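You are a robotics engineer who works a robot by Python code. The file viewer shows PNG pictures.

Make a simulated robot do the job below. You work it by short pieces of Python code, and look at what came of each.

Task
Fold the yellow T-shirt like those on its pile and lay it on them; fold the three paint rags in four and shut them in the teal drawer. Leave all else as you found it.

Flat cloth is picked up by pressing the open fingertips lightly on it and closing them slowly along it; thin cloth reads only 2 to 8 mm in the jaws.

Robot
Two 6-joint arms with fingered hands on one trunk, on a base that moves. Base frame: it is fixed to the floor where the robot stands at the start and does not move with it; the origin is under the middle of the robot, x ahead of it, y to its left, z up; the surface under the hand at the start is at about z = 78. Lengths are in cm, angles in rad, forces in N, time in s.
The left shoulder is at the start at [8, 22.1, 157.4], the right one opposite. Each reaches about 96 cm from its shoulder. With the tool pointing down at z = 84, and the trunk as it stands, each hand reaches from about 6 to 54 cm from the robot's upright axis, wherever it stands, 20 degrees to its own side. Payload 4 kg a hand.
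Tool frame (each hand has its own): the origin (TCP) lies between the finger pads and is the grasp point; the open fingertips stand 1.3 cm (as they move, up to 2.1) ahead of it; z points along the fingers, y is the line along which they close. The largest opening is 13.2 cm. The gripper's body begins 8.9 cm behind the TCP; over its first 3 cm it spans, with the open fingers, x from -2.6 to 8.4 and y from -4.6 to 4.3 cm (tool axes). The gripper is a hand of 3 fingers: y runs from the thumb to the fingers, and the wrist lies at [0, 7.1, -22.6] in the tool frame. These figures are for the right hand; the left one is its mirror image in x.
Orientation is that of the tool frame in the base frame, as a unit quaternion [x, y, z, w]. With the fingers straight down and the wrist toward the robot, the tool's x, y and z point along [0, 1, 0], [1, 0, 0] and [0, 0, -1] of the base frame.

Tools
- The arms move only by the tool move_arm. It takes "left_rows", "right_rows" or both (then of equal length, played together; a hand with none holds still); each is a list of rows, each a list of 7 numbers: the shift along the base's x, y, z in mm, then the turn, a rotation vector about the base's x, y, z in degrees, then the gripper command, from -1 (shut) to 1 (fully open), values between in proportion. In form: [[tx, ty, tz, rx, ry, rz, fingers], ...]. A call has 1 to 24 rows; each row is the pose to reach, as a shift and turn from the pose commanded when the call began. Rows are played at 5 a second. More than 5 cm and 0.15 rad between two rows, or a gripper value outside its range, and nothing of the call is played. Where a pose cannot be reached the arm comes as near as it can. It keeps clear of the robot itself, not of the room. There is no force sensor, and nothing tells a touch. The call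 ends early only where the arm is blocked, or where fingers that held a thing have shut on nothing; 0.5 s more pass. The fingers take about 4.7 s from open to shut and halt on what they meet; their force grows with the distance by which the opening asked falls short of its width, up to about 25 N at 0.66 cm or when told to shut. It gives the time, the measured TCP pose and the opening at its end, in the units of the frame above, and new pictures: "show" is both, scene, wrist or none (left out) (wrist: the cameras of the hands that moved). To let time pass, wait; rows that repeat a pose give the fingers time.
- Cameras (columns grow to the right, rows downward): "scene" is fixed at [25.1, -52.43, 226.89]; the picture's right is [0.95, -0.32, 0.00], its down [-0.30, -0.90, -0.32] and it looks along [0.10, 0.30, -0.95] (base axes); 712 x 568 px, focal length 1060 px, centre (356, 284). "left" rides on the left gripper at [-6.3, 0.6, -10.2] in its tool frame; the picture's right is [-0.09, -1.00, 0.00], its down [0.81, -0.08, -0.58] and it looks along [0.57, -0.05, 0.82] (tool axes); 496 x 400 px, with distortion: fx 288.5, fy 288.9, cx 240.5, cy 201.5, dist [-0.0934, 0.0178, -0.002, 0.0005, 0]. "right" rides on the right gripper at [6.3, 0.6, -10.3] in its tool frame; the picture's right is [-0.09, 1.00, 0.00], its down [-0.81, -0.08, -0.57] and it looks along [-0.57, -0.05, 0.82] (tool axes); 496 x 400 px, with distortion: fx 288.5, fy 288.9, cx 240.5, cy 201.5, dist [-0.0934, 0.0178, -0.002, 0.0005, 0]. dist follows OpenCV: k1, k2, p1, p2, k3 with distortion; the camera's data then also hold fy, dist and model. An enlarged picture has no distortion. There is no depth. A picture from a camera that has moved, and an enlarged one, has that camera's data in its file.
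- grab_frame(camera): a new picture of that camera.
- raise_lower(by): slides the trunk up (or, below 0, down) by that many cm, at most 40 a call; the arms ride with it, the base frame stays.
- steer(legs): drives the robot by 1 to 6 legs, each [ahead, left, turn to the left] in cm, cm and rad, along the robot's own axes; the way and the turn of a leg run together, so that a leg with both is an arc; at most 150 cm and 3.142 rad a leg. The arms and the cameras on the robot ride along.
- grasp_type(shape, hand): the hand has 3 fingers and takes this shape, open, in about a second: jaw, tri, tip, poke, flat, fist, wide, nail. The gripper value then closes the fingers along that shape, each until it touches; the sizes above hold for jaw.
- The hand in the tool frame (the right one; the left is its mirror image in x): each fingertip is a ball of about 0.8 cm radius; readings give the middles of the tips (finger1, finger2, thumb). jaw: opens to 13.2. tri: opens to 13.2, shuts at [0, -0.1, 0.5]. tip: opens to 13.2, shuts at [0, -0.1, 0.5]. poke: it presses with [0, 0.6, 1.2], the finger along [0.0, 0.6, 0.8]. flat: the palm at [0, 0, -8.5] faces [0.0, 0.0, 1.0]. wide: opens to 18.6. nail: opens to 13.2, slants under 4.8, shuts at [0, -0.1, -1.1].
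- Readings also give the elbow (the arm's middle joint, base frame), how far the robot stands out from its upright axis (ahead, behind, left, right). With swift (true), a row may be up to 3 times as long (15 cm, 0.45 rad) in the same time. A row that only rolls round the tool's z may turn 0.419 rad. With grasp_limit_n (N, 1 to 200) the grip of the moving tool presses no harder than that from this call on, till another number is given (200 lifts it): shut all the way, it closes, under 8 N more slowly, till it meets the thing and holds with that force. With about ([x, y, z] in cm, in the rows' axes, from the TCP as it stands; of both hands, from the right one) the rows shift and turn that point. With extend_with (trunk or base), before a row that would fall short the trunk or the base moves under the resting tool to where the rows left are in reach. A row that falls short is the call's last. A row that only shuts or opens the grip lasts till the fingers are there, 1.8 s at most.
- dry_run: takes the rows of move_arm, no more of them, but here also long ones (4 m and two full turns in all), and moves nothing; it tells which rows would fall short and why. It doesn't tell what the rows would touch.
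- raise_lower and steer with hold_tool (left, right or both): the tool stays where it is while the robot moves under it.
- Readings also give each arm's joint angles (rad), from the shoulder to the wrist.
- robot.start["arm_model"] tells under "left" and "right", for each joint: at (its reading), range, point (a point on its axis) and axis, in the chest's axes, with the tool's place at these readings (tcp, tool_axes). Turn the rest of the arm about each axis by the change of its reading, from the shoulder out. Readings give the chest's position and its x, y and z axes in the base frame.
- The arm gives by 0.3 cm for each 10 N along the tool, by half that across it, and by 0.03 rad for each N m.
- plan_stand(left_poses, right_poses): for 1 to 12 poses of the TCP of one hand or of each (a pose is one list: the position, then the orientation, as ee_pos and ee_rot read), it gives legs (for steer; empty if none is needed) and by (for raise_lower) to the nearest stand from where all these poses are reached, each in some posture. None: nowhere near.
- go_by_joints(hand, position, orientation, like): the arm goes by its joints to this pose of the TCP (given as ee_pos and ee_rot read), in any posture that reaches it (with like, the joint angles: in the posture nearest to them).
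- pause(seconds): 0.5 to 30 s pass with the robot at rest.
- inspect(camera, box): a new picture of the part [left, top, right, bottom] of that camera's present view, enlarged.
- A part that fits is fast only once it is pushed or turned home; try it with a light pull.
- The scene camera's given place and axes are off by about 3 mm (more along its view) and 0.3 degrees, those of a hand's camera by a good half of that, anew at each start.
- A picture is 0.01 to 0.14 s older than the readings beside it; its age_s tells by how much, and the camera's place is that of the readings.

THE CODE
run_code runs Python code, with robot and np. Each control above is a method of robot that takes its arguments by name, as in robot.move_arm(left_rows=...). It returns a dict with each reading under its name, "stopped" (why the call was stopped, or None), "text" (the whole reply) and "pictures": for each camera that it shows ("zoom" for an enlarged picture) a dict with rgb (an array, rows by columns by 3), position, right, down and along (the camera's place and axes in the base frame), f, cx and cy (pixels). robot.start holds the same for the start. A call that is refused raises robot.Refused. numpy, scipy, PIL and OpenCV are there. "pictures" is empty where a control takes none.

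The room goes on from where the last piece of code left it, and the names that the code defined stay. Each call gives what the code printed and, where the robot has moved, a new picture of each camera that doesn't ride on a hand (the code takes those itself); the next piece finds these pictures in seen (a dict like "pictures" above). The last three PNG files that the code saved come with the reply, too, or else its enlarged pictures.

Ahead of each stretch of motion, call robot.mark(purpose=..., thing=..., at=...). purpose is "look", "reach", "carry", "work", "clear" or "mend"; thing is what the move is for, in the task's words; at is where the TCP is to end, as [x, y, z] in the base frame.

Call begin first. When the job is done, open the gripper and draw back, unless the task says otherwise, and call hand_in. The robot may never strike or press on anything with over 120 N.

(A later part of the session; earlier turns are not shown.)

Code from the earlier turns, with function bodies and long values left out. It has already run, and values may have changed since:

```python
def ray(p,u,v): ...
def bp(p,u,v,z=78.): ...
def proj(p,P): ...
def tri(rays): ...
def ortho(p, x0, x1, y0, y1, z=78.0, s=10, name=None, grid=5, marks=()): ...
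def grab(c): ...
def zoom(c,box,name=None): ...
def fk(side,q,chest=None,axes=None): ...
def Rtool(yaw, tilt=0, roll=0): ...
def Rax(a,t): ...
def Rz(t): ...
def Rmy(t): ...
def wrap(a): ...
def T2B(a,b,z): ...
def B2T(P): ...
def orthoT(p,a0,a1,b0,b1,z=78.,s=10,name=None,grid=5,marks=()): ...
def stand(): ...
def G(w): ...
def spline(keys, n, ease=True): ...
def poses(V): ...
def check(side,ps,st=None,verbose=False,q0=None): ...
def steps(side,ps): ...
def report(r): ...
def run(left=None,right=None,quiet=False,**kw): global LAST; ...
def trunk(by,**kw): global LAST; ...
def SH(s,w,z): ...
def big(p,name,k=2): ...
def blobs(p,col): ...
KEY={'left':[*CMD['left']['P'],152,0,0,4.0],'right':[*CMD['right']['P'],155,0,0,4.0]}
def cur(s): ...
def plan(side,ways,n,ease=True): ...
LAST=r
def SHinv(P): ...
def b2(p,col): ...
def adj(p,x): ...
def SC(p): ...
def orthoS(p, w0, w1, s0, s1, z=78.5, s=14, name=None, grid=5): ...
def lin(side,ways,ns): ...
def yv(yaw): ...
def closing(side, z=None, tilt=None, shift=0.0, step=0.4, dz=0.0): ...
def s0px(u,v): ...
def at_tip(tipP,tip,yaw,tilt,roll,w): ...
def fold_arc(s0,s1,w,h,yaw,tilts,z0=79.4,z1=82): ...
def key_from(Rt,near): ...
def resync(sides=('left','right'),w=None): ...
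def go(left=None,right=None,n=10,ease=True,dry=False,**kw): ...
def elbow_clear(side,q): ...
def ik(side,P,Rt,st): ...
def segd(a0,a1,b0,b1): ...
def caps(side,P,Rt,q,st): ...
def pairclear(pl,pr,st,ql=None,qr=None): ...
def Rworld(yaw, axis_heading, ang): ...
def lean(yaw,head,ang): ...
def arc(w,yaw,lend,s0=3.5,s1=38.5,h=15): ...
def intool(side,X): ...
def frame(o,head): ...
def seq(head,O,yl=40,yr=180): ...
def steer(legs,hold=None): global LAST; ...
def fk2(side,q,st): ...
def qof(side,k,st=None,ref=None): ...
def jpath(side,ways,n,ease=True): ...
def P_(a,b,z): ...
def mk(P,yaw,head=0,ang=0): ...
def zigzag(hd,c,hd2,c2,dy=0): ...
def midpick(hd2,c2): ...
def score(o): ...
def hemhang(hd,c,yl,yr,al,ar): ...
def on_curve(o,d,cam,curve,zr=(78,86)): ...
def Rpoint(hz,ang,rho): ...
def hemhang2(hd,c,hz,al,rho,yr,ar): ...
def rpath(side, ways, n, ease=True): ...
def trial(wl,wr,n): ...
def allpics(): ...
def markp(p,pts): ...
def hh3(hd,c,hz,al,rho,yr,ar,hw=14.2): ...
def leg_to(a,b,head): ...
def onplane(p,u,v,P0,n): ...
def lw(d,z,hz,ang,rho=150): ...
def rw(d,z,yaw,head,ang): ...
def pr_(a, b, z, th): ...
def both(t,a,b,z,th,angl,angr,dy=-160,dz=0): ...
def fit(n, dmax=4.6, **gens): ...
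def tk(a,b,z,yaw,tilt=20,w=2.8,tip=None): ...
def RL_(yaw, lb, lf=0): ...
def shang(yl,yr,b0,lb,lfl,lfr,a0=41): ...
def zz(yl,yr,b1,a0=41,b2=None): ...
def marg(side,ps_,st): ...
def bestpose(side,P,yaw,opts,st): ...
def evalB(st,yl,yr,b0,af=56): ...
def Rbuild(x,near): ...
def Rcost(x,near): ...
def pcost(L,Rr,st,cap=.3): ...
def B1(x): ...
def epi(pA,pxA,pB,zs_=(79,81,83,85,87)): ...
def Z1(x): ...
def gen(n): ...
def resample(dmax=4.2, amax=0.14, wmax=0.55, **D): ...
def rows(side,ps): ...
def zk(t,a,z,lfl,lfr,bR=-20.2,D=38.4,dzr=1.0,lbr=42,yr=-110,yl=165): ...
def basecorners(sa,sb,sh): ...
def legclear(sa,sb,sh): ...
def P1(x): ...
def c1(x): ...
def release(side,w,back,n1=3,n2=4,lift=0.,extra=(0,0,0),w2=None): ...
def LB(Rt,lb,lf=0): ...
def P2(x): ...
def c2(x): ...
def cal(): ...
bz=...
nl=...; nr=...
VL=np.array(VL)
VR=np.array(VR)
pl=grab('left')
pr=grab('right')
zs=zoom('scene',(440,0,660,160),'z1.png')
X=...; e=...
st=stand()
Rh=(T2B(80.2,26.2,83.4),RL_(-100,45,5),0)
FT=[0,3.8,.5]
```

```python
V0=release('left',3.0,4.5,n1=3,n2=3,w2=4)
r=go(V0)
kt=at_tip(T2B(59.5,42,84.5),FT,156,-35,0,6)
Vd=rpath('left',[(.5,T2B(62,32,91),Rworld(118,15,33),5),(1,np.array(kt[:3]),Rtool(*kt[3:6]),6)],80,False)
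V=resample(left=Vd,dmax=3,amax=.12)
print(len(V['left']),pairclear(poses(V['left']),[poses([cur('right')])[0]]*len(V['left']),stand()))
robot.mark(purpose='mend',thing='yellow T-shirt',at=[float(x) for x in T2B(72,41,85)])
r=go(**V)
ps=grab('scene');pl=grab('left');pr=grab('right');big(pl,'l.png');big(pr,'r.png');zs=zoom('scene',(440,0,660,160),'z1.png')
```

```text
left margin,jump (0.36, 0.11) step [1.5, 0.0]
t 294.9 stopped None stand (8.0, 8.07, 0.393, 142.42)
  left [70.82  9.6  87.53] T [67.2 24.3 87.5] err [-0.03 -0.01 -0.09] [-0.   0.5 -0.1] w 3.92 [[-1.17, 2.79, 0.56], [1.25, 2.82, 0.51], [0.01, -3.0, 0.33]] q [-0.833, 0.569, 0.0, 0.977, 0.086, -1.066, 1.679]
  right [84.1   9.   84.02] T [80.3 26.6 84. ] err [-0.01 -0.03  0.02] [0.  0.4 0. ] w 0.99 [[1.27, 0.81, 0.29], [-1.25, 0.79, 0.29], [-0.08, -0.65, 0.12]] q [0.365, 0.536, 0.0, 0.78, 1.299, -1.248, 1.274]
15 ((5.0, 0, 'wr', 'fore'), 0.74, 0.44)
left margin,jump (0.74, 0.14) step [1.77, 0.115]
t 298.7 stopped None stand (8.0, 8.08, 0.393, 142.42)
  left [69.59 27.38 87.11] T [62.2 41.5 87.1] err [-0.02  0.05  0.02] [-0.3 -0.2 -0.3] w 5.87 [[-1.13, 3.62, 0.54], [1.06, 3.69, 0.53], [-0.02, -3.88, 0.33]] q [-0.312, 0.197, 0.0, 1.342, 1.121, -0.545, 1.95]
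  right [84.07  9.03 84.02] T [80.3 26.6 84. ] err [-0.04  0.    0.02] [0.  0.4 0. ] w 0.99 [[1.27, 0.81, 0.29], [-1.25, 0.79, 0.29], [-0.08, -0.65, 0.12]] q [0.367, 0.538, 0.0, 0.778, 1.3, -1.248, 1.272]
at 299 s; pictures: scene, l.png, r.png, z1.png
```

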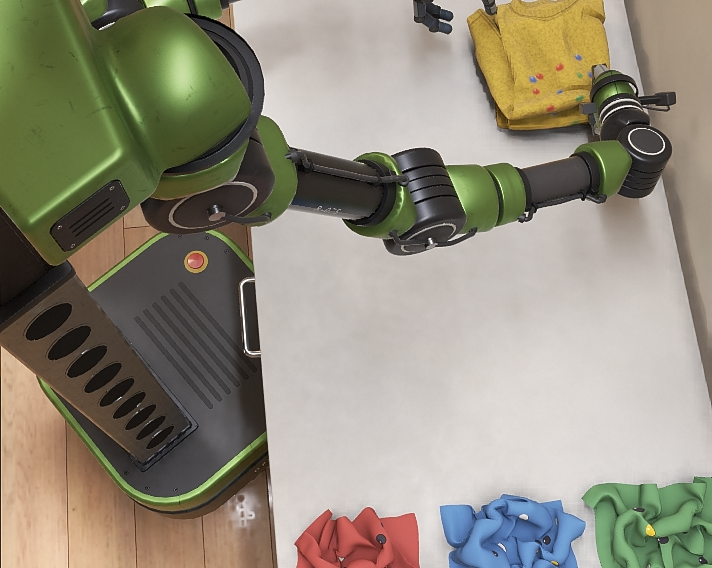

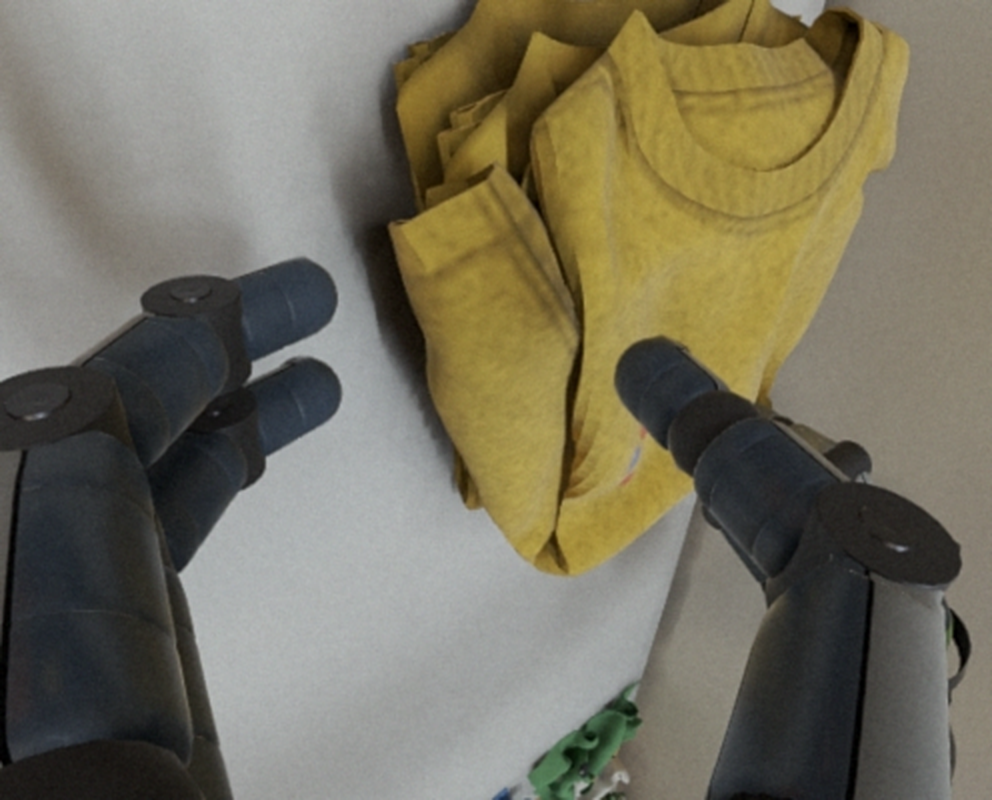

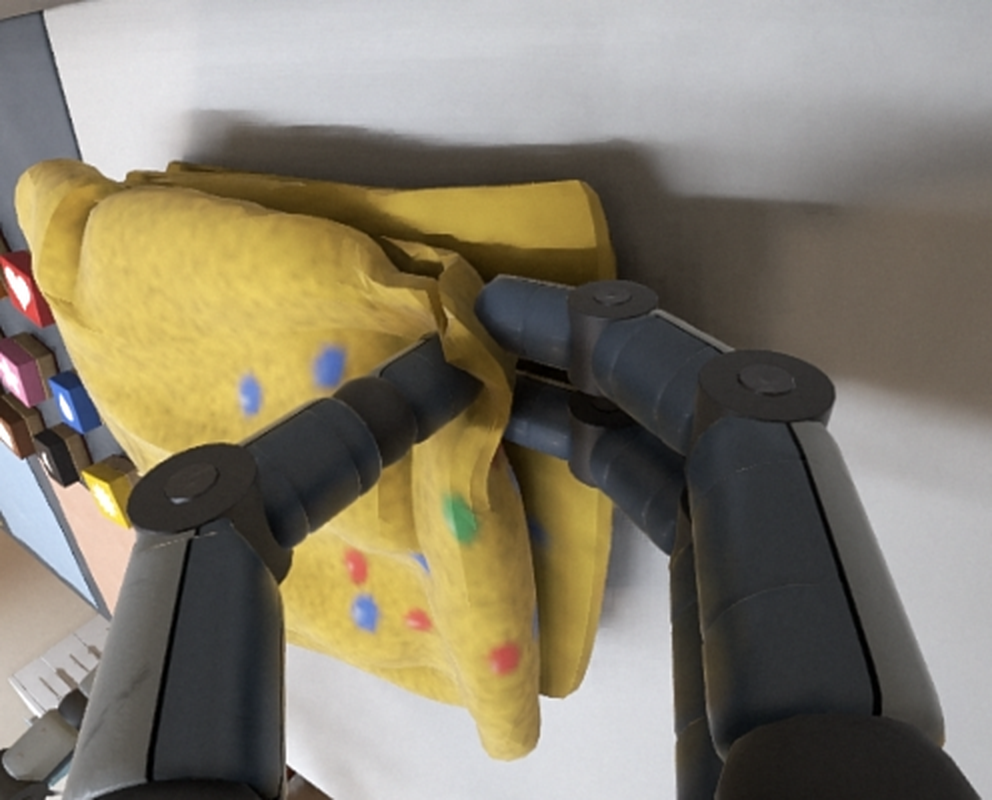

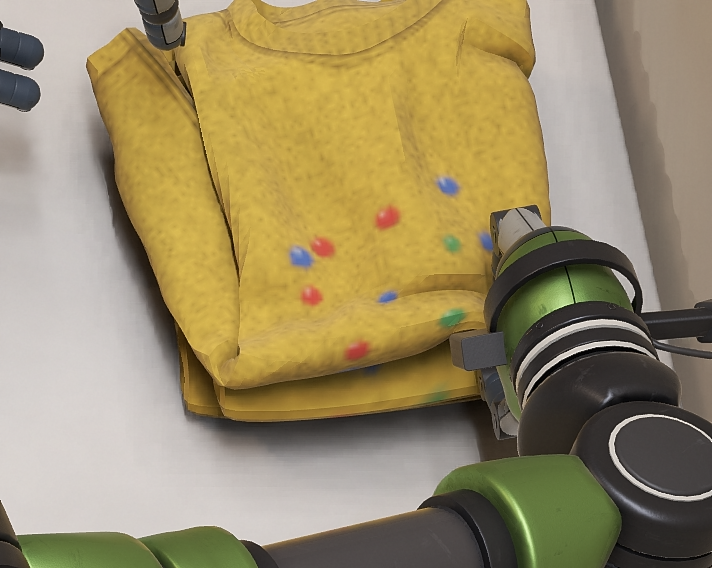

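```python
orthoT(SC(zs),58,90,20,52,83.5,26,'o1.png',grid=2);zl=zoom('left',(170,0,470,300),'z3.png')
SZ=SC(zs)
for nm,a_,b_ in(('corner',(495,166),(133,28)),('fold',(390,222),(87,60)),('seam in',(580,335),(196,105)),('foldend',(555,540),(238,355)),('shoulder',(533,128),(185,20))):
    X,e=tri([ray(pl,a_[0]/2,a_[1]/2),ray(SZ,*b_)]);print(nm,B2T(X).round(1),np.round(e,2))
```

```text
corner [65.1 44.2 84. ] [0.01 0.01]
fold [62.8 43.2 83. ] [0.08 0.08]
seam in [67.1 38.9 85.1] [0.08 0.08]
foldend [67.5 26.5 83.6] [0.02 0.02]
shoulder [67.5 44.5 83.2] [0.43 0.43]
at 299 s; pictures: o1.png, z3.png
```

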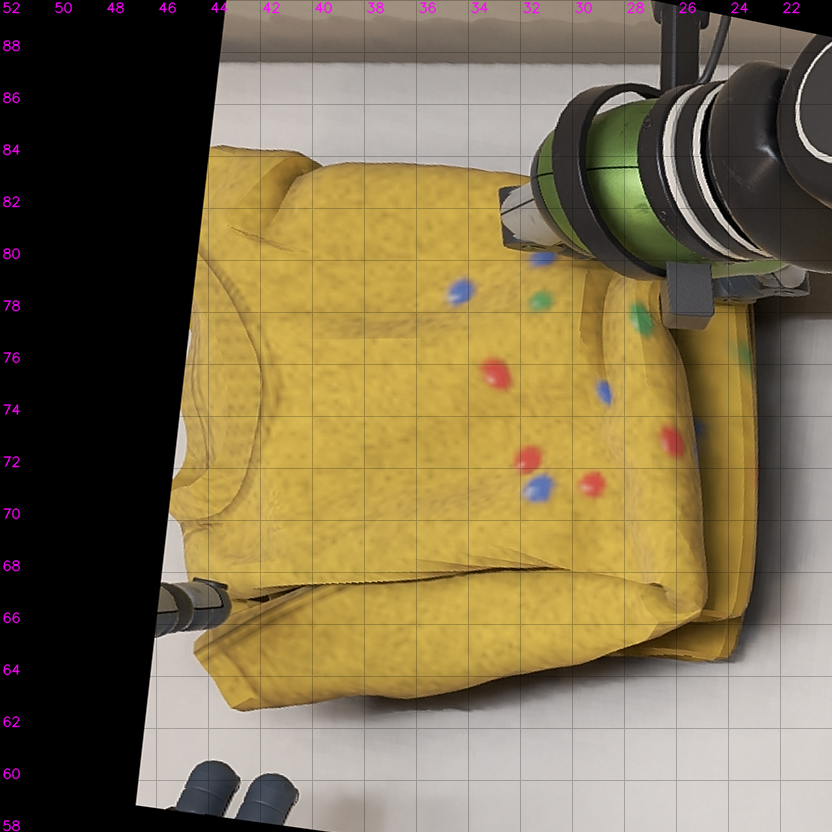

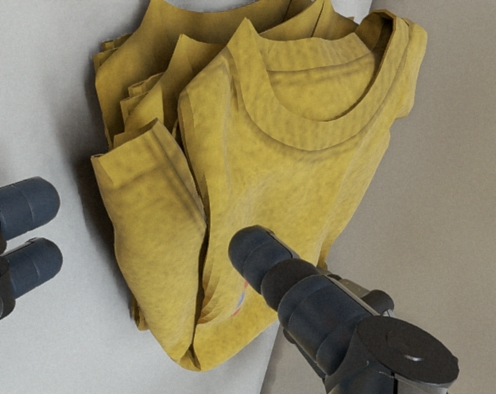

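```python
FT4=[0,2.8,.5];FT1=[0,1.3,.5]
for cz in(142.4,138,134):
  st=(*stand()[:3],cz)
  for yaw in(145,135,125):
    kl=[at_tip(T2B(68.5,43.8,82.6),FT4,yaw,-35,0,4),[*T2B(71,39.5,97),yaw+8,-25,15,0]]
    kr=[at_tip(T2B(a_,39,z_),FT1,175,-35,0,1) for a_,z_ in((61,81.5),(66,86),(70,83.5))]
    print(cz,yaw,marg('left',poses(kl),st),marg('right',poses(kr),st),pairclear(poses([kl[1]]*3),poses(kr),st)[0],marg('right',poses([cur('right')]),st))
```

```text
142.4 145 [0.3, 0.67] [0.82, 0.91, 0.79] (-1.2, 2, 'f1', 'body') [0.44]
142.4 135 [-9, 0.55] [0.82, 0.91, 0.79] (-0.6, 2, 'tip', 'body') [0.44]
142.4 125 [-9, 0.28] [0.82, 0.91, 0.79] (-0.4, 2, 'tip', 'body') [0.44]
138 145 [0.57, 0.55] [0.78, 0.89, 0.96] (-1.2, 2, 'f1', 'body') [0.67]
138 135 [0.4, 0.68] [0.78, 0.89, 0.96] (-0.6, 2, 'tip', 'body') [0.67]
138 125 [0.04, 0.47] [0.78, 0.89, 0.96] (-0.4, 2, 'tip', 'body') [0.67]
134 145 [0.74, 0.46] [0.77, 0.9, 1.0] (-1.2, 2, 'f1', 'body') [0.67]
134 135 [0.6, 0.65] [0.77, 0.9, 1.0] (-0.6, 2, 'tip', 'body') [0.67]
134 125 [0.4, 0.59] [0.77, 0.9, 1.0] (-0.4, 2, 'tip', 'body') [0.67]
at 299 s; pictures: none, as the robot has not moved
```

```python
st=(*stand()[:3],138)
for tr in(-50,-58):
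  for yr in(175,195):
    for Pl,ol in(((71,40,96),(145,-15,0)),((72,39,97.5),(145,-15,0)),((72,39,97.5),(150,-15,-20)),((72,39,97.5),(150,-15,20))):
        kl=[[*T2B(*Pl),*ol,0]]
        kr=[at_tip(T2B(a_,38.5,z_),FT1,yr,tr,0,1) for a_,z_ in((61,81.5),(66,86),(70,83.5))]
        print(tr,yr,Pl,ol,marg('left',poses(kl),st),marg('right',poses(kr),st),pairclear(poses(kl*3),poses(kr),st)[0],B2T(Rtool(*ol)[:,2]).round(2),[ik('right',P,Rt,st)[0][0][4:].round(1) for P,Rt,_ in poses(kr)][2])
```

```text
-50 175 (71, 40, 96) (145, -15, 0) [0.55] [0.72, 0.8, 0.87] (1.0, 1, 'tip', 'f2') [ 0.24 -0.1  -0.97] [-1.7 -0.9 -1.4]
-50 175 (72, 39, 97.5) (145, -15, 0) [0.53] [0.72, 0.8, 0.87] (2.3, 1, 'tip', 'f2') [ 0.24 -0.1  -0.97] [-1.7 -0.9 -1.4]
-50 175 (72, 39, 97.5) (150, -15, -20) [0.32] [0.72, 0.8, 0.87] (2.2, 1, 'tip', 'f2') [ 0.34  0.25 -0.91] [-1.7 -0.9 -1.4]
-50 175 (72, 39, 97.5) (150, -15, 20) [0.53] [0.72, 0.8, 0.87] (2.2, 1, 'tip', 'f2') [ 0.13 -0.4  -0.91] [-1.7 -0.9 -1.4]
-50 195 (71, 40, 96) (145, -15, 0) [0.55] [0.58, 0.65, 0.77] (1.0, 1, 'tip', 'f2') [ 0.24 -0.1  -0.97] [-1.8 -0.4 -1.3]
-50 195 (72, 39, 97.5) (145, -15, 0) [0.53] [0.58, 0.65, 0.77] (2.3, 1, 'tip', 'f2') [ 0.24 -0.1  -0.97] [-1.8 -0.4 -1.3]
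-50 195 (72, 39, 97.5) (150, -15, -20) [0.32] [0.58, 0.65, 0.77] (2.2, 1, 'tip', 'f2') [ 0.34  0.25 -0.91] [-1.8 -0.4 -1.3]
-50 195 (72, 39, 97.5) (150, -15, 20) [0.53] [0.58, 0.65, 0.77] (2.2, 1, 'tip', 'f2') [ 0.13 -0.4  -0.91] [-1.8 -0.4 -1.3]
-58 175 (71, 40, 96) (145, -15, 0) [0.55] [0.73, 0.78, 0.77] (1.8, 1, 'tip', 'f2') [ 0.24 -0.1  -0.97] [-1.9 -1.  -1.2]
-58 175 (72, 39, 97.5) (145, -15, 0) [0.53] [0.73, 0.78, 0.77] (3.1, 1, 'tip', 'f2') [ 0.24 -0.1  -0.97] [-1.9 -1.  -1.2]
-58 175 (72, 39, 97.5) (150, -15, -20) [0.32] [0.73, 0.78, 0.77] (3.0, 1, 'tip', 'f2') [ 0.34  0.25 -0.91] [-1.9 -1.  -1.2]
-58 175 (72, 39, 97.5) (150, -15, 20) [0.53] [0.73, 0.78, 0.77] (3.0, 1, 'tip', 'f2') [ 0.13 -0.4  -0.91] [-1.9 -1.  -1.2]
-58 195 (71, 40, 96) (145, -15, 0) [0.55] [0.57, 0.63, 0.68] (1.9, 1, 'tip', 'f2') [ 0.24 -0.1  -0.97] [-2.2 -0.5 -0.9]
-58 195 (72, 39, 97.5) (145, -15, 0) [0.53] [0.57, 0.63, 0.68] (3.1, 1, 'tip', 'f2') [ 0.24 -0.1  -0.97] [-2.2 -0.5 -0.9]
-58 195 (72, 39, 97.5) (150, -15, -20) [0.32] [0.57, 0.63, 0.68] (3.0, 1, 'tip', 'f2') [ 0.34  0.25 -0.91] [-2.2 -0.5 -0.9]
-58 195 (72, 39, 97.5) (150, -15, 20) [0.53] [0.57, 0.63, 0.68] (3.0, 1, 'tip', 'f2') [ 0.13 -0.4  -0.91] [-2.2 -0.5 -0.9]
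at 299 s; pictures: none, as the robot has not moved
```

```python
r=trunk(-4.4,hold_tool='both');cal()
V0=release('right',2.8,4.0,n1=3,n2=3,lift=.6,w2=3)
r=go(None,V0)
kl=at_tip(T2B(63.8,47.6,82.9),FT4,138,-35,0,4);kl0=at_tip(T2B(60.3,46.5,84.3),FT4,147,-35,0,5)
kr=at_tip(T2B(56.5,36.5,82.5),FT1,178,-55,0,1)
Vl=plan('left',[(.5,kl0),(1,kl)],80,False)
Vr=rpath('right',[(.35,T2B(71,20,91),Rworld(-125,55,36),2.5),(.7,T2B(60,26,89),Rworld(-158,25,46),1.5),(1,np.array(kr[:3]),Rtool(*kr[3:6]),1)],80,False)
V=resample(left=Vl,right=Vr,dmax=3.2,amax=.12)
print(len(V['left']),pairclear(poses(V['left']),poses(V['right']),stand()))
_=go(**V,dry=True)
```

```text
t 300.1 stopped None stand (8.0, 8.08, 0.393, 137.99)
  left [69.62 27.39 87.11] T [62.3 41.5 87.1] err [0.01 0.06 0.02] [-0.2 -0.2 -0.3] w 5.9 [[-1.13, 3.62, 0.54], [1.06, 3.69, 0.53], [-0.02, -3.88, 0.33]] q [-0.312, 0.188, 0.0, 1.484, 0.944, -0.613, 2.157]
  right [84.09  9.06 84.04] T [80.3 26.6 84. ] err [-0.02  0.03  0.04] [0.  0.4 0. ] w 0.99 [[1.27, 0.81, 0.29], [-1.25, 0.79, 0.29], [-0.08, -0.65, 0.12]] q [0.365, 0.485, 0.0, 0.998, 1.25, -1.297, 1.442]
right margin,jump (0.63, 0.06) step [1.33, 0.0]
t 301.9 stopped None stand (8.0, 8.08, 0.393, 137.99)
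  left [69.63 27.38 87.06] T [62.3 41.5 87.1] err [ 0.01 -0.01 -0.05] [-0.3 -0.2 -0.5] w 5.9 [[-1.13, 3.62, 0.54], [1.06, 3.69, 0.53], [-0.02, -3.88, 0.33]] q [-0.312, 0.188, 0.0, 1.482, 0.946, -0.613, 2.155]
  right [83.29  7.14 87.99] T [79.9 24.6 88. ] err [ 0.02  0.01 -0.06] [ 0.1  0.4 -0.1] w 2.86 [[1.23, 2.27, 0.5], [-1.23, 2.3, 0.54], [-0.01, -2.34, 0.45]] q [0.401, 0.44, 0.0, 1.189, 1.22, -1.377, 1.569]
14 ((7.8, 13, 'fore', 'wr'), 0.68, 0.2)
left margin,jump (0.68, 0.07) step [1.12, 0.029]
right margin,jump (0.2, 1.84) step [3.13, 0.117]
right hand would fall short: row 9, 10, 11, 12, 13, 14 (row 9: joint 6 at its end (1 is at the shoulder); short by 1.0 cm and 0.052 rad; another posture of the arm reaches the last pose; with extend_with the robot looks for a place from which the rows are in reach)
left fingertips at the last pose, as now bent (base frame): [[72.7, 34.4, 82.3], [71.1, 32.6, 82.3], [76.4, 29.3, 86.8]]
right fingertips at the last pose, as now bent (base frame): [[62.3, 22.5, 81.6], [62.4, 24.9, 81.6], [65.0, 23.6, 85.5]]
NOT OK
at 302 s; pictures: scene
```

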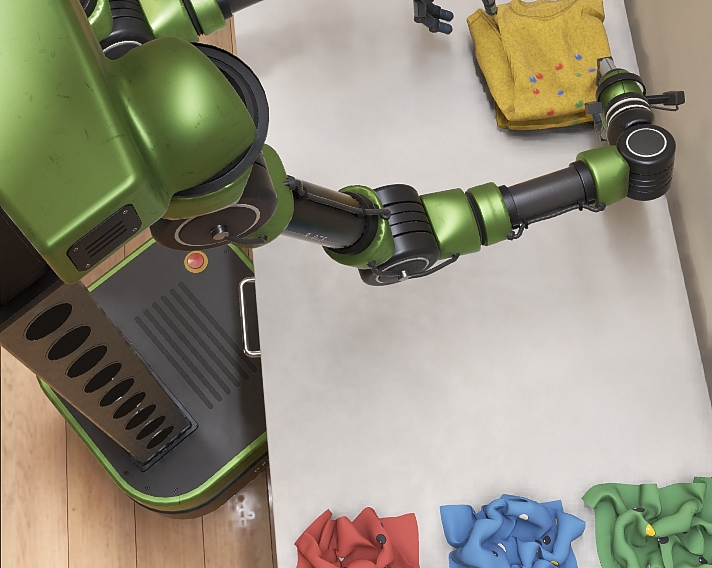

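```python
def jp(side,ways,n=100):
    # ways: (t,key,flip); joint-space path
    st=stand();k0=cur(side);q0=qof(side,k0,st,np.array(LAST[side+'_joint angles']))
    keys=[(0,[*q0,k0[6]])]+[(t,[*ik(side,np.array(k[:3]),Rtool(*k[3:6]),st)[f][0],k[6]]) for t,k,f in ways]
    print([np.round(k[1],2) for k in keys])
    Q=spline(keys,n,False);V=[];near=k0[3:6]
    for q in Q:
        P,Rt=fk2(side,q[:7],st);near=key_from(Rt,near);V.append([*P,*near,q[7]])
    return np.array(V)
kr=at_tip(T2B(56.5,36.5,82.5),FT1,176,-55,0,1)
Vr=jp('right',[(1,kr,1)],80)
print([tuple(B2T(v_[:3]).round(0).tolist()) for v_ in Vr[::8]])
```

```text
[array([ 0.4 ,  0.45,  0.  ,  1.18,  1.22, -1.37,  1.56,  3.  ]), array([-0.72,  0.04,  0.  ,  1.36,  1.41,  1.21,  1.79,  1.  ])]
[(80.0, 25.0, 88.0), (80.0, 31.0, 87.0), (79.0, 36.0, 87.0), (78.0, 39.0, 87.0), (76.0, 42.0, 86.0), (74.0, 43.0, 86.0), (71.0, 44.0, 85.0), (68.0, 43.0, 85.0), (64.0, 42.0, 85.0), (60.0, 39.0, 84.0)]
at 302 s; pictures: none, as the robot has not moved
```

```python
import inspect as _i
ps=grab('scene');big(ps,'s.png')
pl=grab('left');big(pl,'l.png');pr=grab('right');big(pr,'r.png')
print(stand(),cur('left'),cur('right'))
```

```text
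(8.0, 8.08, 0.393, 137.99) [np.float64(69.62), np.float64(27.39), np.float64(87.11), np.float64(156.00000151316183), np.float64(-35.000000483338916), np.float64(1.4977535786105806e-06), np.float64(6.0)] [np.float64(83.26644252790051), np.float64(7.134232959524914), np.float64(88.04781079227837), np.float64(-96.66482518890811), np.float64(-30.51225351225957), np.float64(8.547041839200165), np.float64(3.0)]
at 302 s; pictures: s.png, l.png, r.png
```

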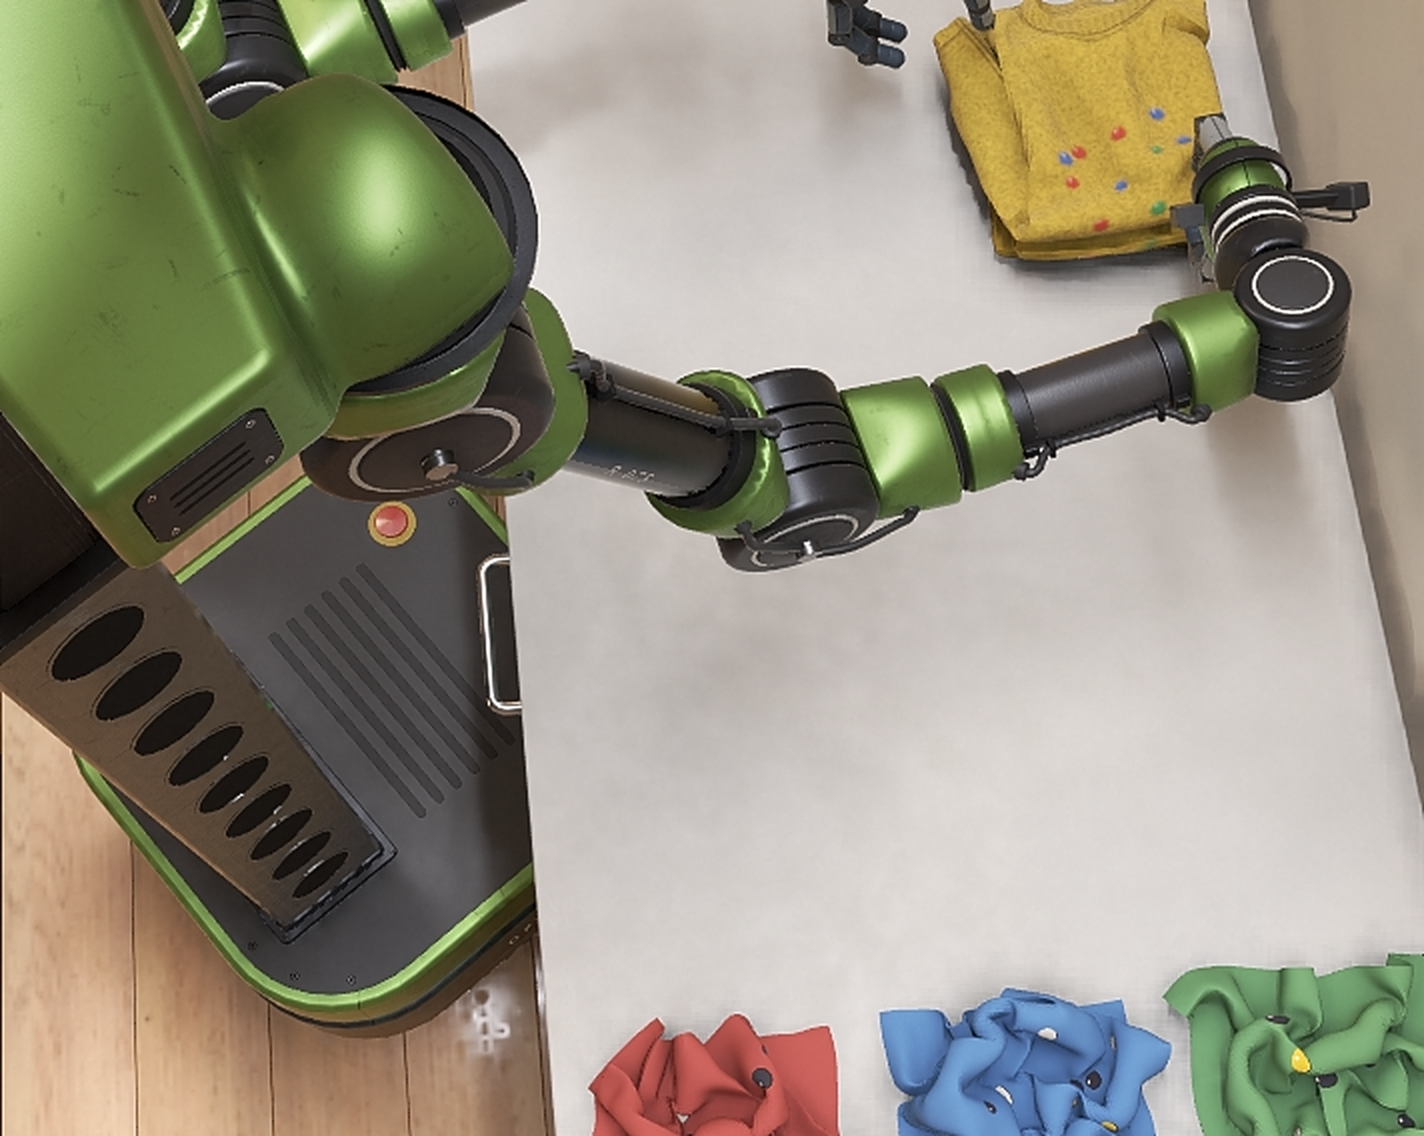

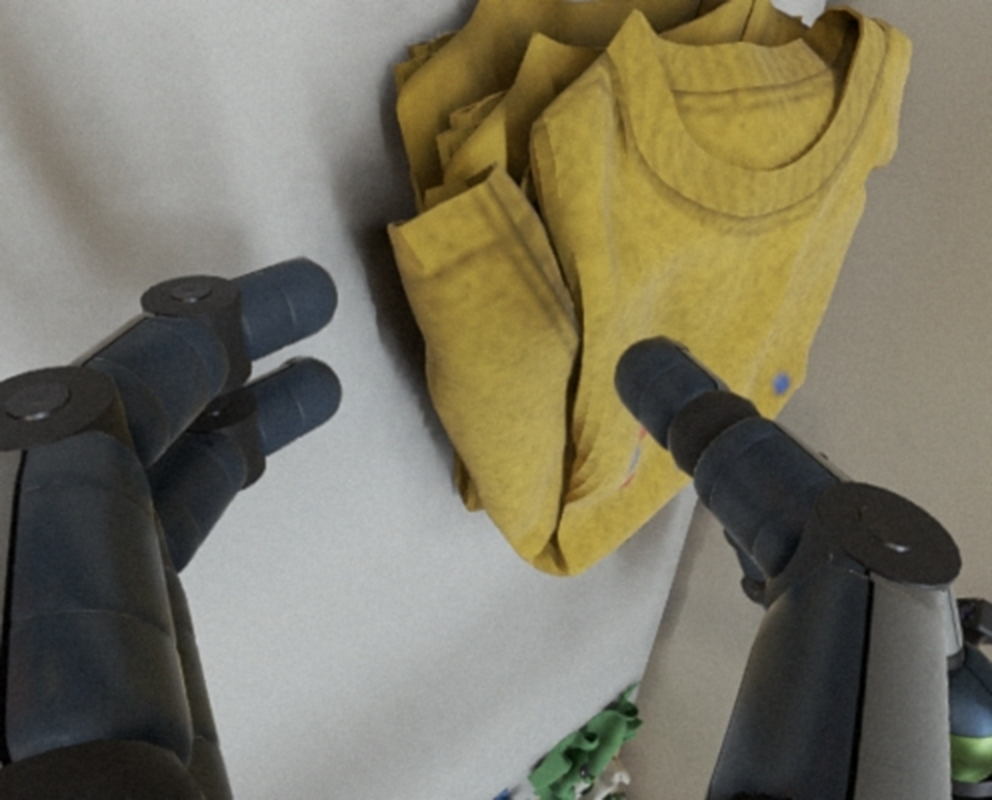

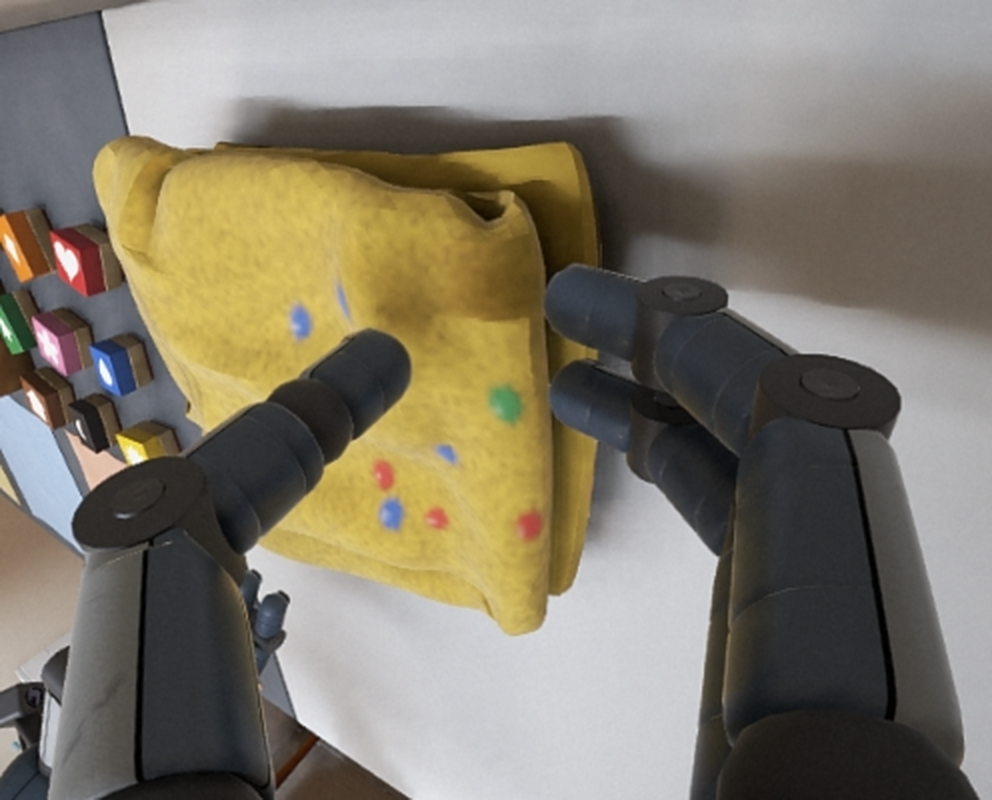

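```python
st=stand()
kL=[*T2B(72,39.5,97),145,-15,0,0]
for yaw in(-12,5,20,35):
  for tilt in(35,45,55,65):
    out=[]
    ks=[at_tip(T2B(a,b,z),[0,0,.5],yaw,tilt,0,1) for a,b,z in[(56,37,84),(62,39,82),(66,40,85),(71,41,84),(75,42,84)]]
    print(yaw,tilt,marg('right',poses(np.array(ks)),st),pairclear(poses(np.array([kL]*5)),poses(np.array(ks)),st))
```

```text
-12 35 [0.16, 0.27, 0.23, 0.34, 0.42] ((-8.8, 4, 'body', 'wr'), 0.54, 0.16)
-12 45 [0.27, 0.38, 0.34, 0.44, 0.53] ((-5.2, 4, 'f1', 'wr'), 0.54, 0.27)
-12 55 [0.38, 0.5, 0.46, 0.57, 0.63] ((-1.9, 4, 'f1', 'wr'), 0.54, 0.38)
-12 65 [0.49, 0.62, 0.59, 0.7, 0.63] ((1.0, 4, 'f1', 'wr'), 0.54, 0.49)
5 35 [0.12, 0.22, 0.19, 0.29, 0.39] ((-7.9, 4, 'body', 'wr'), 0.54, 0.12)
5 45 [0.27, 0.37, 0.33, 0.42, 0.49] ((-4.3, 4, 'body', 'wr'), 0.54, 0.27)
5 55 [0.43, 0.54, 0.49, 0.58, 0.64] ((-0.5, 4, 'f1', 'wr'), 0.54, 0.43)
5 65 [0.57, 0.72, 0.67, 0.76, 0.82] ((2.0, 4, 'tip', 'f1'), 0.54, 0.57)
20 35 [0.1, 0.2, 0.16, 0.27, 0.36] ((-7.3, 4, 'body', 'wr'), 0.54, 0.1)
20 45 [0.28, 0.37, 0.32, 0.41, 0.48] ((-3.2, 4, 'body', 'wr'), 0.54, 0.28)
20 55 [0.48, 0.57, 0.52, 0.59, 0.65] ((0.8, 4, 'body', 'wr'), 0.54, 0.48)
20 65 [0.52, 0.66, 0.74, 0.81, 0.86] ((2.1, 4, 'tip', 'f1'), 0.54, 0.52)
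35 35 [0.08, 0.19, 0.15, 0.26, 0.35] ((-6.9, 4, 'body', 'wr'), 0.54, 0.08)
35 45 [0.28, 0.37, 0.32, 0.41, 0.48] ((-2.9, 4, 'body', 'wr'), 0.54, 0.28)
35 55 [0.51, 0.59, 0.53, 0.6, 0.65] ((1.2, 4, 'body', 'wr'), 0.54, 0.51)
35 65 [0.48, 0.64, 0.76, 0.82, 0.86] ((2.5, 4, 'tip', 'f1'), 0.54, 0.48)
at 302 s; pictures: none, as the robot has not moved
```

```python
kL=[*T2B(75,39,96),145,-15,0,0]
for yaw in(-102,-90):
 for lb in(0,15):
  for lf in(40,50,60,70):
    Rt=RL_(yaw,lb,lf)
    pp=[(T2B(a,b,z),Rt,0) for a,b,z in[(56,37,84),(62,38,81.5),(66,38,85),(71,38,84),(75,38,84)]]
    print(yaw,lb,lf,marg('right',pp,st),pairclear(poses(np.array([kL]*5)),pp,st),ik('right',pp[1][0],Rt,st)[0][0].round(2) if ik('right',pp[1][0],Rt,st) else None)
print(LAST['right_joint angles'],LAST['left_joint angles'])
```

```text
-102 0 40 [0.49, 0.64, 0.76, 0.89, 0.99] ((-1.5, 4, 'tip', 'cam'), 0.59, 0.49) [-0.4   0.08  0.    1.54 -0.11 -0.69  2.36]
-102 0 50 [0.33, 0.47, 0.67, 0.82, 0.95] ((-0.6, 4, 'tip', 'cam'), 0.59, 0.33) [-0.46  0.05  0.    1.49 -0.4  -0.54  2.53]
-102 0 60 [0.1, 0.15, 0.45, 0.61, 0.78] ((0.8, 4, 'f1', 'cam'), 0.59, 0.1) [-0.51  0.04  0.    1.41 -0.84 -0.44  2.85]
-102 0 70 [-0.07, 0.04, 0.01, -0.01, 0.03] ((2.4, 4, 'f1', 'cam'), 0.59, -0.07) [-0.55  0.05  0.    1.3  -1.42 -0.42 -2.96]
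-102 15 40 [0.48, 0.61, 0.71, 0.87, 1.02] ((1.2, 4, 'tip', 'cam'), 0.59, 0.48) [-0.31 -0.01  0.    1.58  0.35 -0.45  1.98]
-102 15 50 [0.45, 0.57, 0.64, 0.8, 0.94] ((2.0, 4, 'tip', 'cam'), 0.59, 0.45) [-0.37 -0.04  0.    1.53  0.09 -0.25  2.12]
-102 15 60 [-0.14, -0.07, 0.62, 0.76, 0.9] ((3.0, 4, 'tip', 'cam'), 0.59, -0.14) [-0.42 -0.04  0.    1.44 -0.99 -0.11  3.08]
-102 15 70 [0.49, 0.56, 0.62, -0.08, 0.36] ((4.4, 4, 'tip', 'cam'), 0.59, -0.08) [-0.46 -0.02  0.    1.31 -2.3  -0.24 -2.02]
-90 0 40 [0.59, 0.74, 0.86, 1.02, 0.98] ((-2.4, 4, 'tip', 'cam'), 0.59, 0.59) [-0.38  0.1   0.    1.54  0.03 -0.82  2.08]
-90 0 50 [0.55, 0.68, 0.77, 0.92, 0.99] ((-1.3, 4, 'tip', 'cam'), 0.59, 0.55) [-0.44  0.07  0.    1.51 -0.2  -0.66  2.18]
-90 0 60 [0.49, 0.61, 0.71, 0.86, 0.95] ((-0.0, 4, 'f1', 'cam'), 0.59, 0.49) [-0.49  0.05  0.    1.45 -0.52 -0.52  2.39]
-90 0 70 [0.23, 0.24, 0.56, 0.69, 0.85] ((1.8, 4, 'f1', 'cam'), 0.59, 0.23) [-0.54  0.05  0.    1.34 -1.   -0.44  2.76]
-90 15 40 [0.49, 0.63, 0.74, 0.91, 1.03] ((0.0, 4, 'tip', 'cam'), 0.59, 0.49) [-0.28  0.    0.    1.59  0.44 -0.61  1.74]
-90 15 50 [0.48, 0.58, 0.67, 0.82, 0.97] ((0.9, 4, 'tip', 'cam'), 0.59, 0.48) [-0.35 -0.03  0.    1.55  0.28 -0.42  1.77]
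-90 15 60 [0.48, 0.56, 0.62, 0.77, 0.91] ((2.1, 4, 'tip', 'cam'), 0.59, 0.48) [-0.4  -0.04  0.    1.48 -0.07 -0.22  2.  ]
-90 15 70 [-0.06, -0.01, 0.61, 0.76, 0.89] ((3.6, 4, 'f1', 'cam'), 0.59, -0.06) [-0.45 -0.03  0.    1.37 -1.46 -0.12 -3.01]
[0.401, 0.44, 0.0, 1.189, 1.22, -1.377, 1.569] [-0.312, 0.188, 0.0, 1.482, 0.946, -0.613, 2.155]
at 302 s; pictures: none, as the robot has not moved
```

```python
k1=at_tip(T2B(60.3,46.5,84.3),FT4,147,-35,0,5);k2=at_tip(T2B(63.8,47.6,82.9),FT4,138,-35,0,4)
RS=RL_(-102,15,48)
V=fit(8,left=lambda n:plan('left',[(.5,k1),(1,k2)],n),right=lambda n:rpath('right',[(.5,T2B(69,20,90),RL_(-100,23,27),3.5),(1,T2B(57,22,86),RS,4)],n))
print(len(V['left']),pairclear(poses(V['left']),poses(V['right']),st))
go(V['left'],V['right'],dry=True);
```

```text
8 ((18.0, 0, 'tip', 'tip'), 0.68, 0.16)
left margin,jump (0.68, 0.11) step [1.61, 0.052]
right margin,jump (0.16, 0.26) step [4.32, 0.128]
ok
at 302 s; pictures: scene
```

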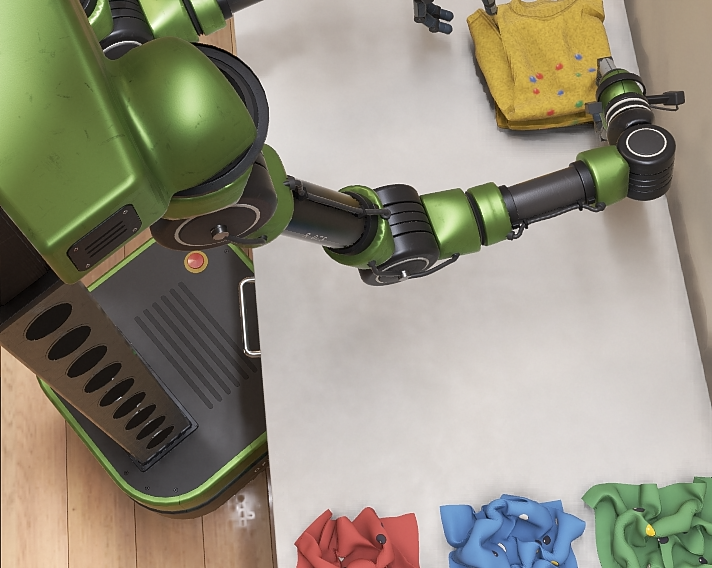

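```python
robot.mark(purpose='mend',thing='yellow T-shirt (rolled-out flap)',at=[float(x) for x in k2[:3]])
r=go(V['left'],V['right'])
pl=grab('left');big(pl,'l.png');pr=grab('right');big(pr,'r.png')
```

```text
left margin,jump (0.68, 0.11) step [1.61, 0.052]
right margin,jump (0.16, 0.26) step [4.32, 0.128]
t 304.6 stopped None stand (8.0, 8.07, 0.393, 137.99)
  left [73.9  31.69 84.86] T [65.5 46.6 84.9] err [-0.01 -0.01 -0.06] [-0.3  0.1 -0.3] w 3.83 [[-1.16, 2.72, 0.58], [1.14, 2.87, 0.64], [0.03, -2.89, 0.46]] q [-0.154, 0.475, 0.0, 1.002, 1.323, -0.97, 1.635]
  right [60.37  9.5  86.02] T [57. 22. 86.] err [0.01 0.04 0.02] [0.1 0.4 0. ] w 3.76 [[1.24, 2.7, 0.46], [-1.19, 2.78, 0.48], [-0.02, -2.9, 0.5]] q [-0.119, -0.461, 0.0, 2.033, 0.674, -0.459, 1.522]
at 305 s; pictures: scene, l.png, r.png
```

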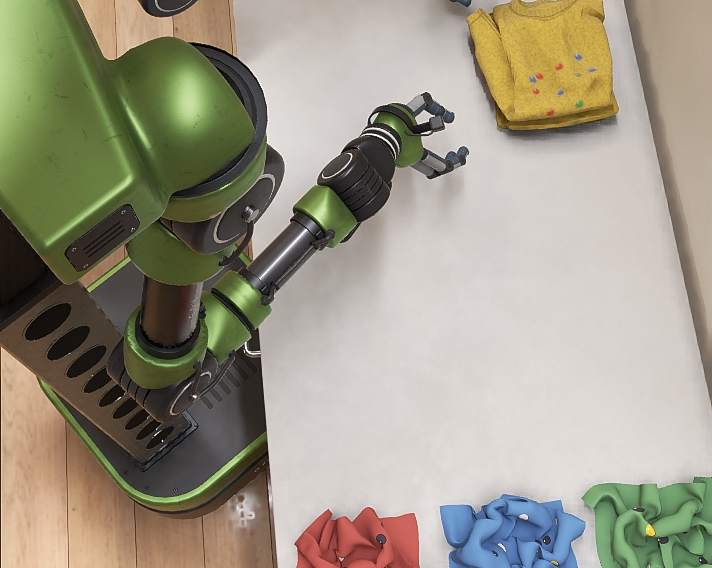

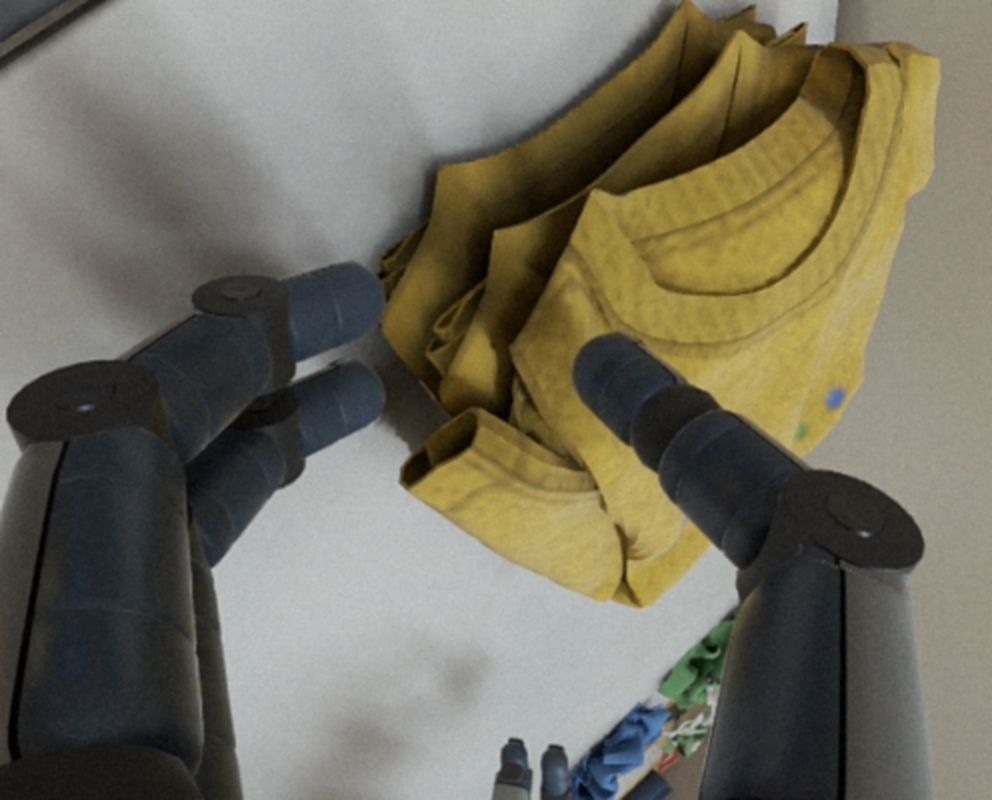

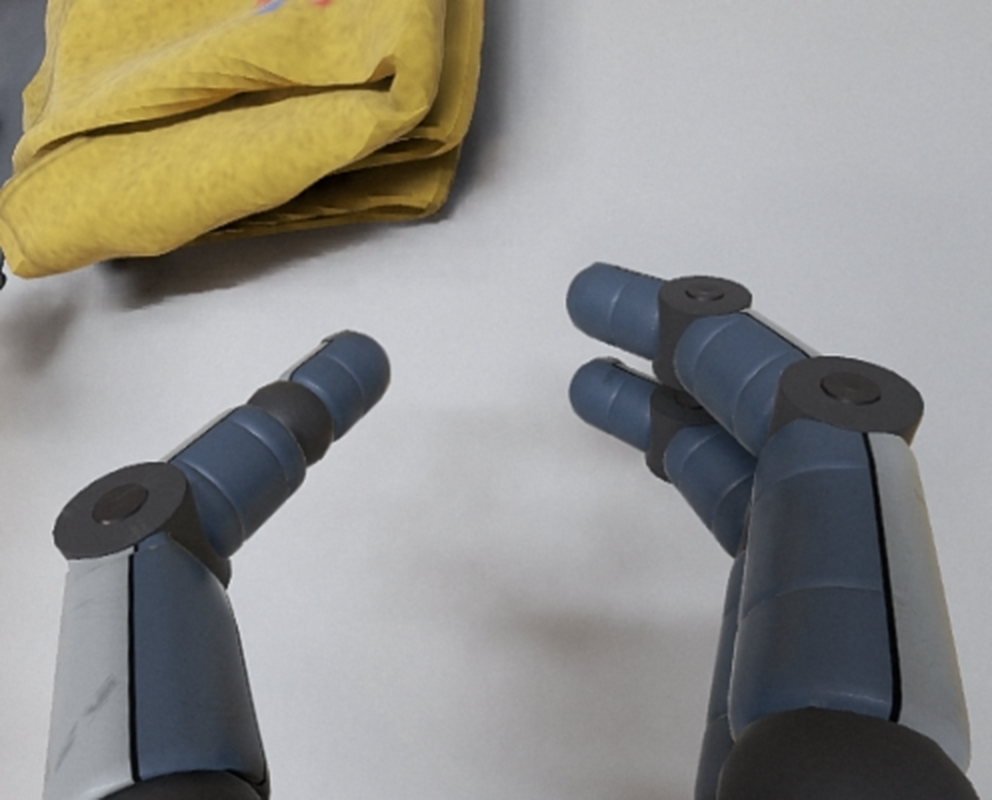

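```python
zl=zoom('left',[180,80,340,260],'zl.png');zs=zoom('scene',[455,0,535,64],'zs.png')
print(zl['rgb'].shape,zs['rgb'].shape)
```

```text
(394, 496, 3) (568, 712, 3)
at 305 s; pictures: zl.png, zs.png
```

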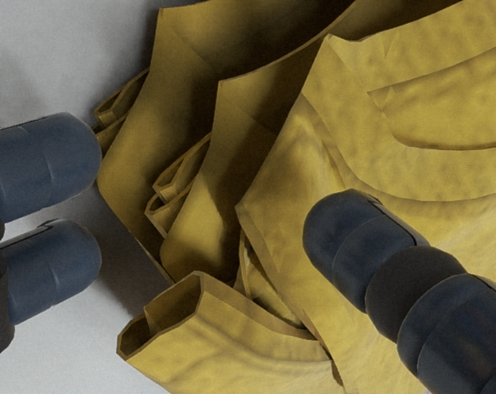

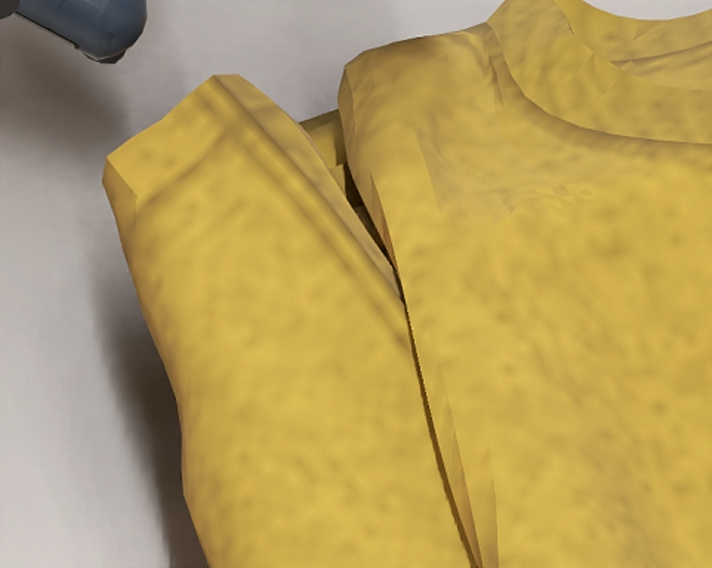

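```python
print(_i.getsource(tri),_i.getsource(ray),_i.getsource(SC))
S_=SC(zs)
for nm,a,b in[('shoulder',(237,207),(345,66)),('collar base',(301,96),(487,24)),('flapcorner',(198,272),(228,75)),('outer fold',(118,350),(106,160))]:
    X,e=tri([ray(zl,*a),ray(S_,*b)]);print(nm,B2T(X).round(1),np.round(e,2))
for nm,a,zz in[('under flap top',(243,235),(84,83.5,83,82.5)),('under flap low',(238,288),(83,82.5,82,81.5)),('pile top shoulder',(161,255),(81.5,81,80.5)),('pile collar tip',(219,82),(81.5,81,80.5))]:
    print(nm,[B2T(bp(zl,*a,z)).round(1) for z in zz])
```

```text
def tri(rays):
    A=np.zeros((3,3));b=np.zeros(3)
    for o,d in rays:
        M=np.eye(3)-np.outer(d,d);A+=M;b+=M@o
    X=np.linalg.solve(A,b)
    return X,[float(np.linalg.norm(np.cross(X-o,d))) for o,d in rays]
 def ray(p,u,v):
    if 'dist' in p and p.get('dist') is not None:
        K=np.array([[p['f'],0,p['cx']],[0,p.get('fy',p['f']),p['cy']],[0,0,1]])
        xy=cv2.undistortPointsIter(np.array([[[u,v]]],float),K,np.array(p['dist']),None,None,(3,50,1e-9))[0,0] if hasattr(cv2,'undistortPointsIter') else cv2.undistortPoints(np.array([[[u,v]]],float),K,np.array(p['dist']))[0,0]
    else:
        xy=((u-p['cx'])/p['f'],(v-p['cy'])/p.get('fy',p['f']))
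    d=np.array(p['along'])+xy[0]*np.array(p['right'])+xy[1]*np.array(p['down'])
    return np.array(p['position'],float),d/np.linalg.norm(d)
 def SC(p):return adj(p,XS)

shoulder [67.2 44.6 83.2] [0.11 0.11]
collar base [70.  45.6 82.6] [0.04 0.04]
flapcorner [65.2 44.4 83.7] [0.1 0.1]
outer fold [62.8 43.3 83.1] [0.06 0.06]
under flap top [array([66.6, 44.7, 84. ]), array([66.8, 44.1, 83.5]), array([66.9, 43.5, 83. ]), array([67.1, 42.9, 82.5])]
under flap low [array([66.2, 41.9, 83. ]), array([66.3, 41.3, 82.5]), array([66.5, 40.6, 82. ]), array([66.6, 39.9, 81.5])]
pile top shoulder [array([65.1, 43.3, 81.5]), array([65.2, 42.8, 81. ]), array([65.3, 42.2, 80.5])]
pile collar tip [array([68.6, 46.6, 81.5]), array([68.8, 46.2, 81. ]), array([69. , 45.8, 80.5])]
at 305 s; pictures: none, as the robot has not moved
```

```python
ka=at_tip(T2B(66.0,46.6,82.0),FT4,128,-39,0,4);kb=at_tip(T2B(68.8,43.5,81.9),FT4,125,-40,0,4)
V=plan('left',[(.5,ka),(1,kb)],7)
robot.mark(purpose='mend',thing='yellow T-shirt (lift its top half off the flap)',at=[float(x) for x in kb[:3]])
r=go(V)
pl=grab('left');big(pl,'l.png');zs=zoom('scene',[445,0,565,96],'zs.png')
```

```text
left margin,jump (-9.0, 0.17) step [1.51, 0.073]
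left hand would fall short: row 6, 7 (row 6: the arm is stretched; short by 1.3 cm and 0.017 rad; the last pose is in reach with the trunk moved by -15.0 cm; with extend_with the robot looks for a place from which the rows are in reach)
left fingertips at the last pose, as now bent (base frame): [[77.5, 28.5, 81.8], [75.5, 27.2, 81.8], [78.9, 24.3, 85.5]]
Traceback (most recent call last):
  File "code188", line 5, in <module>
    r=go(V)
  File "code35", line 20, in go
    assert ok or force,'kinematics'
           ^^^^^^^^^^^
AssertionError: kinematics
at 305 s; pictures: scene
```

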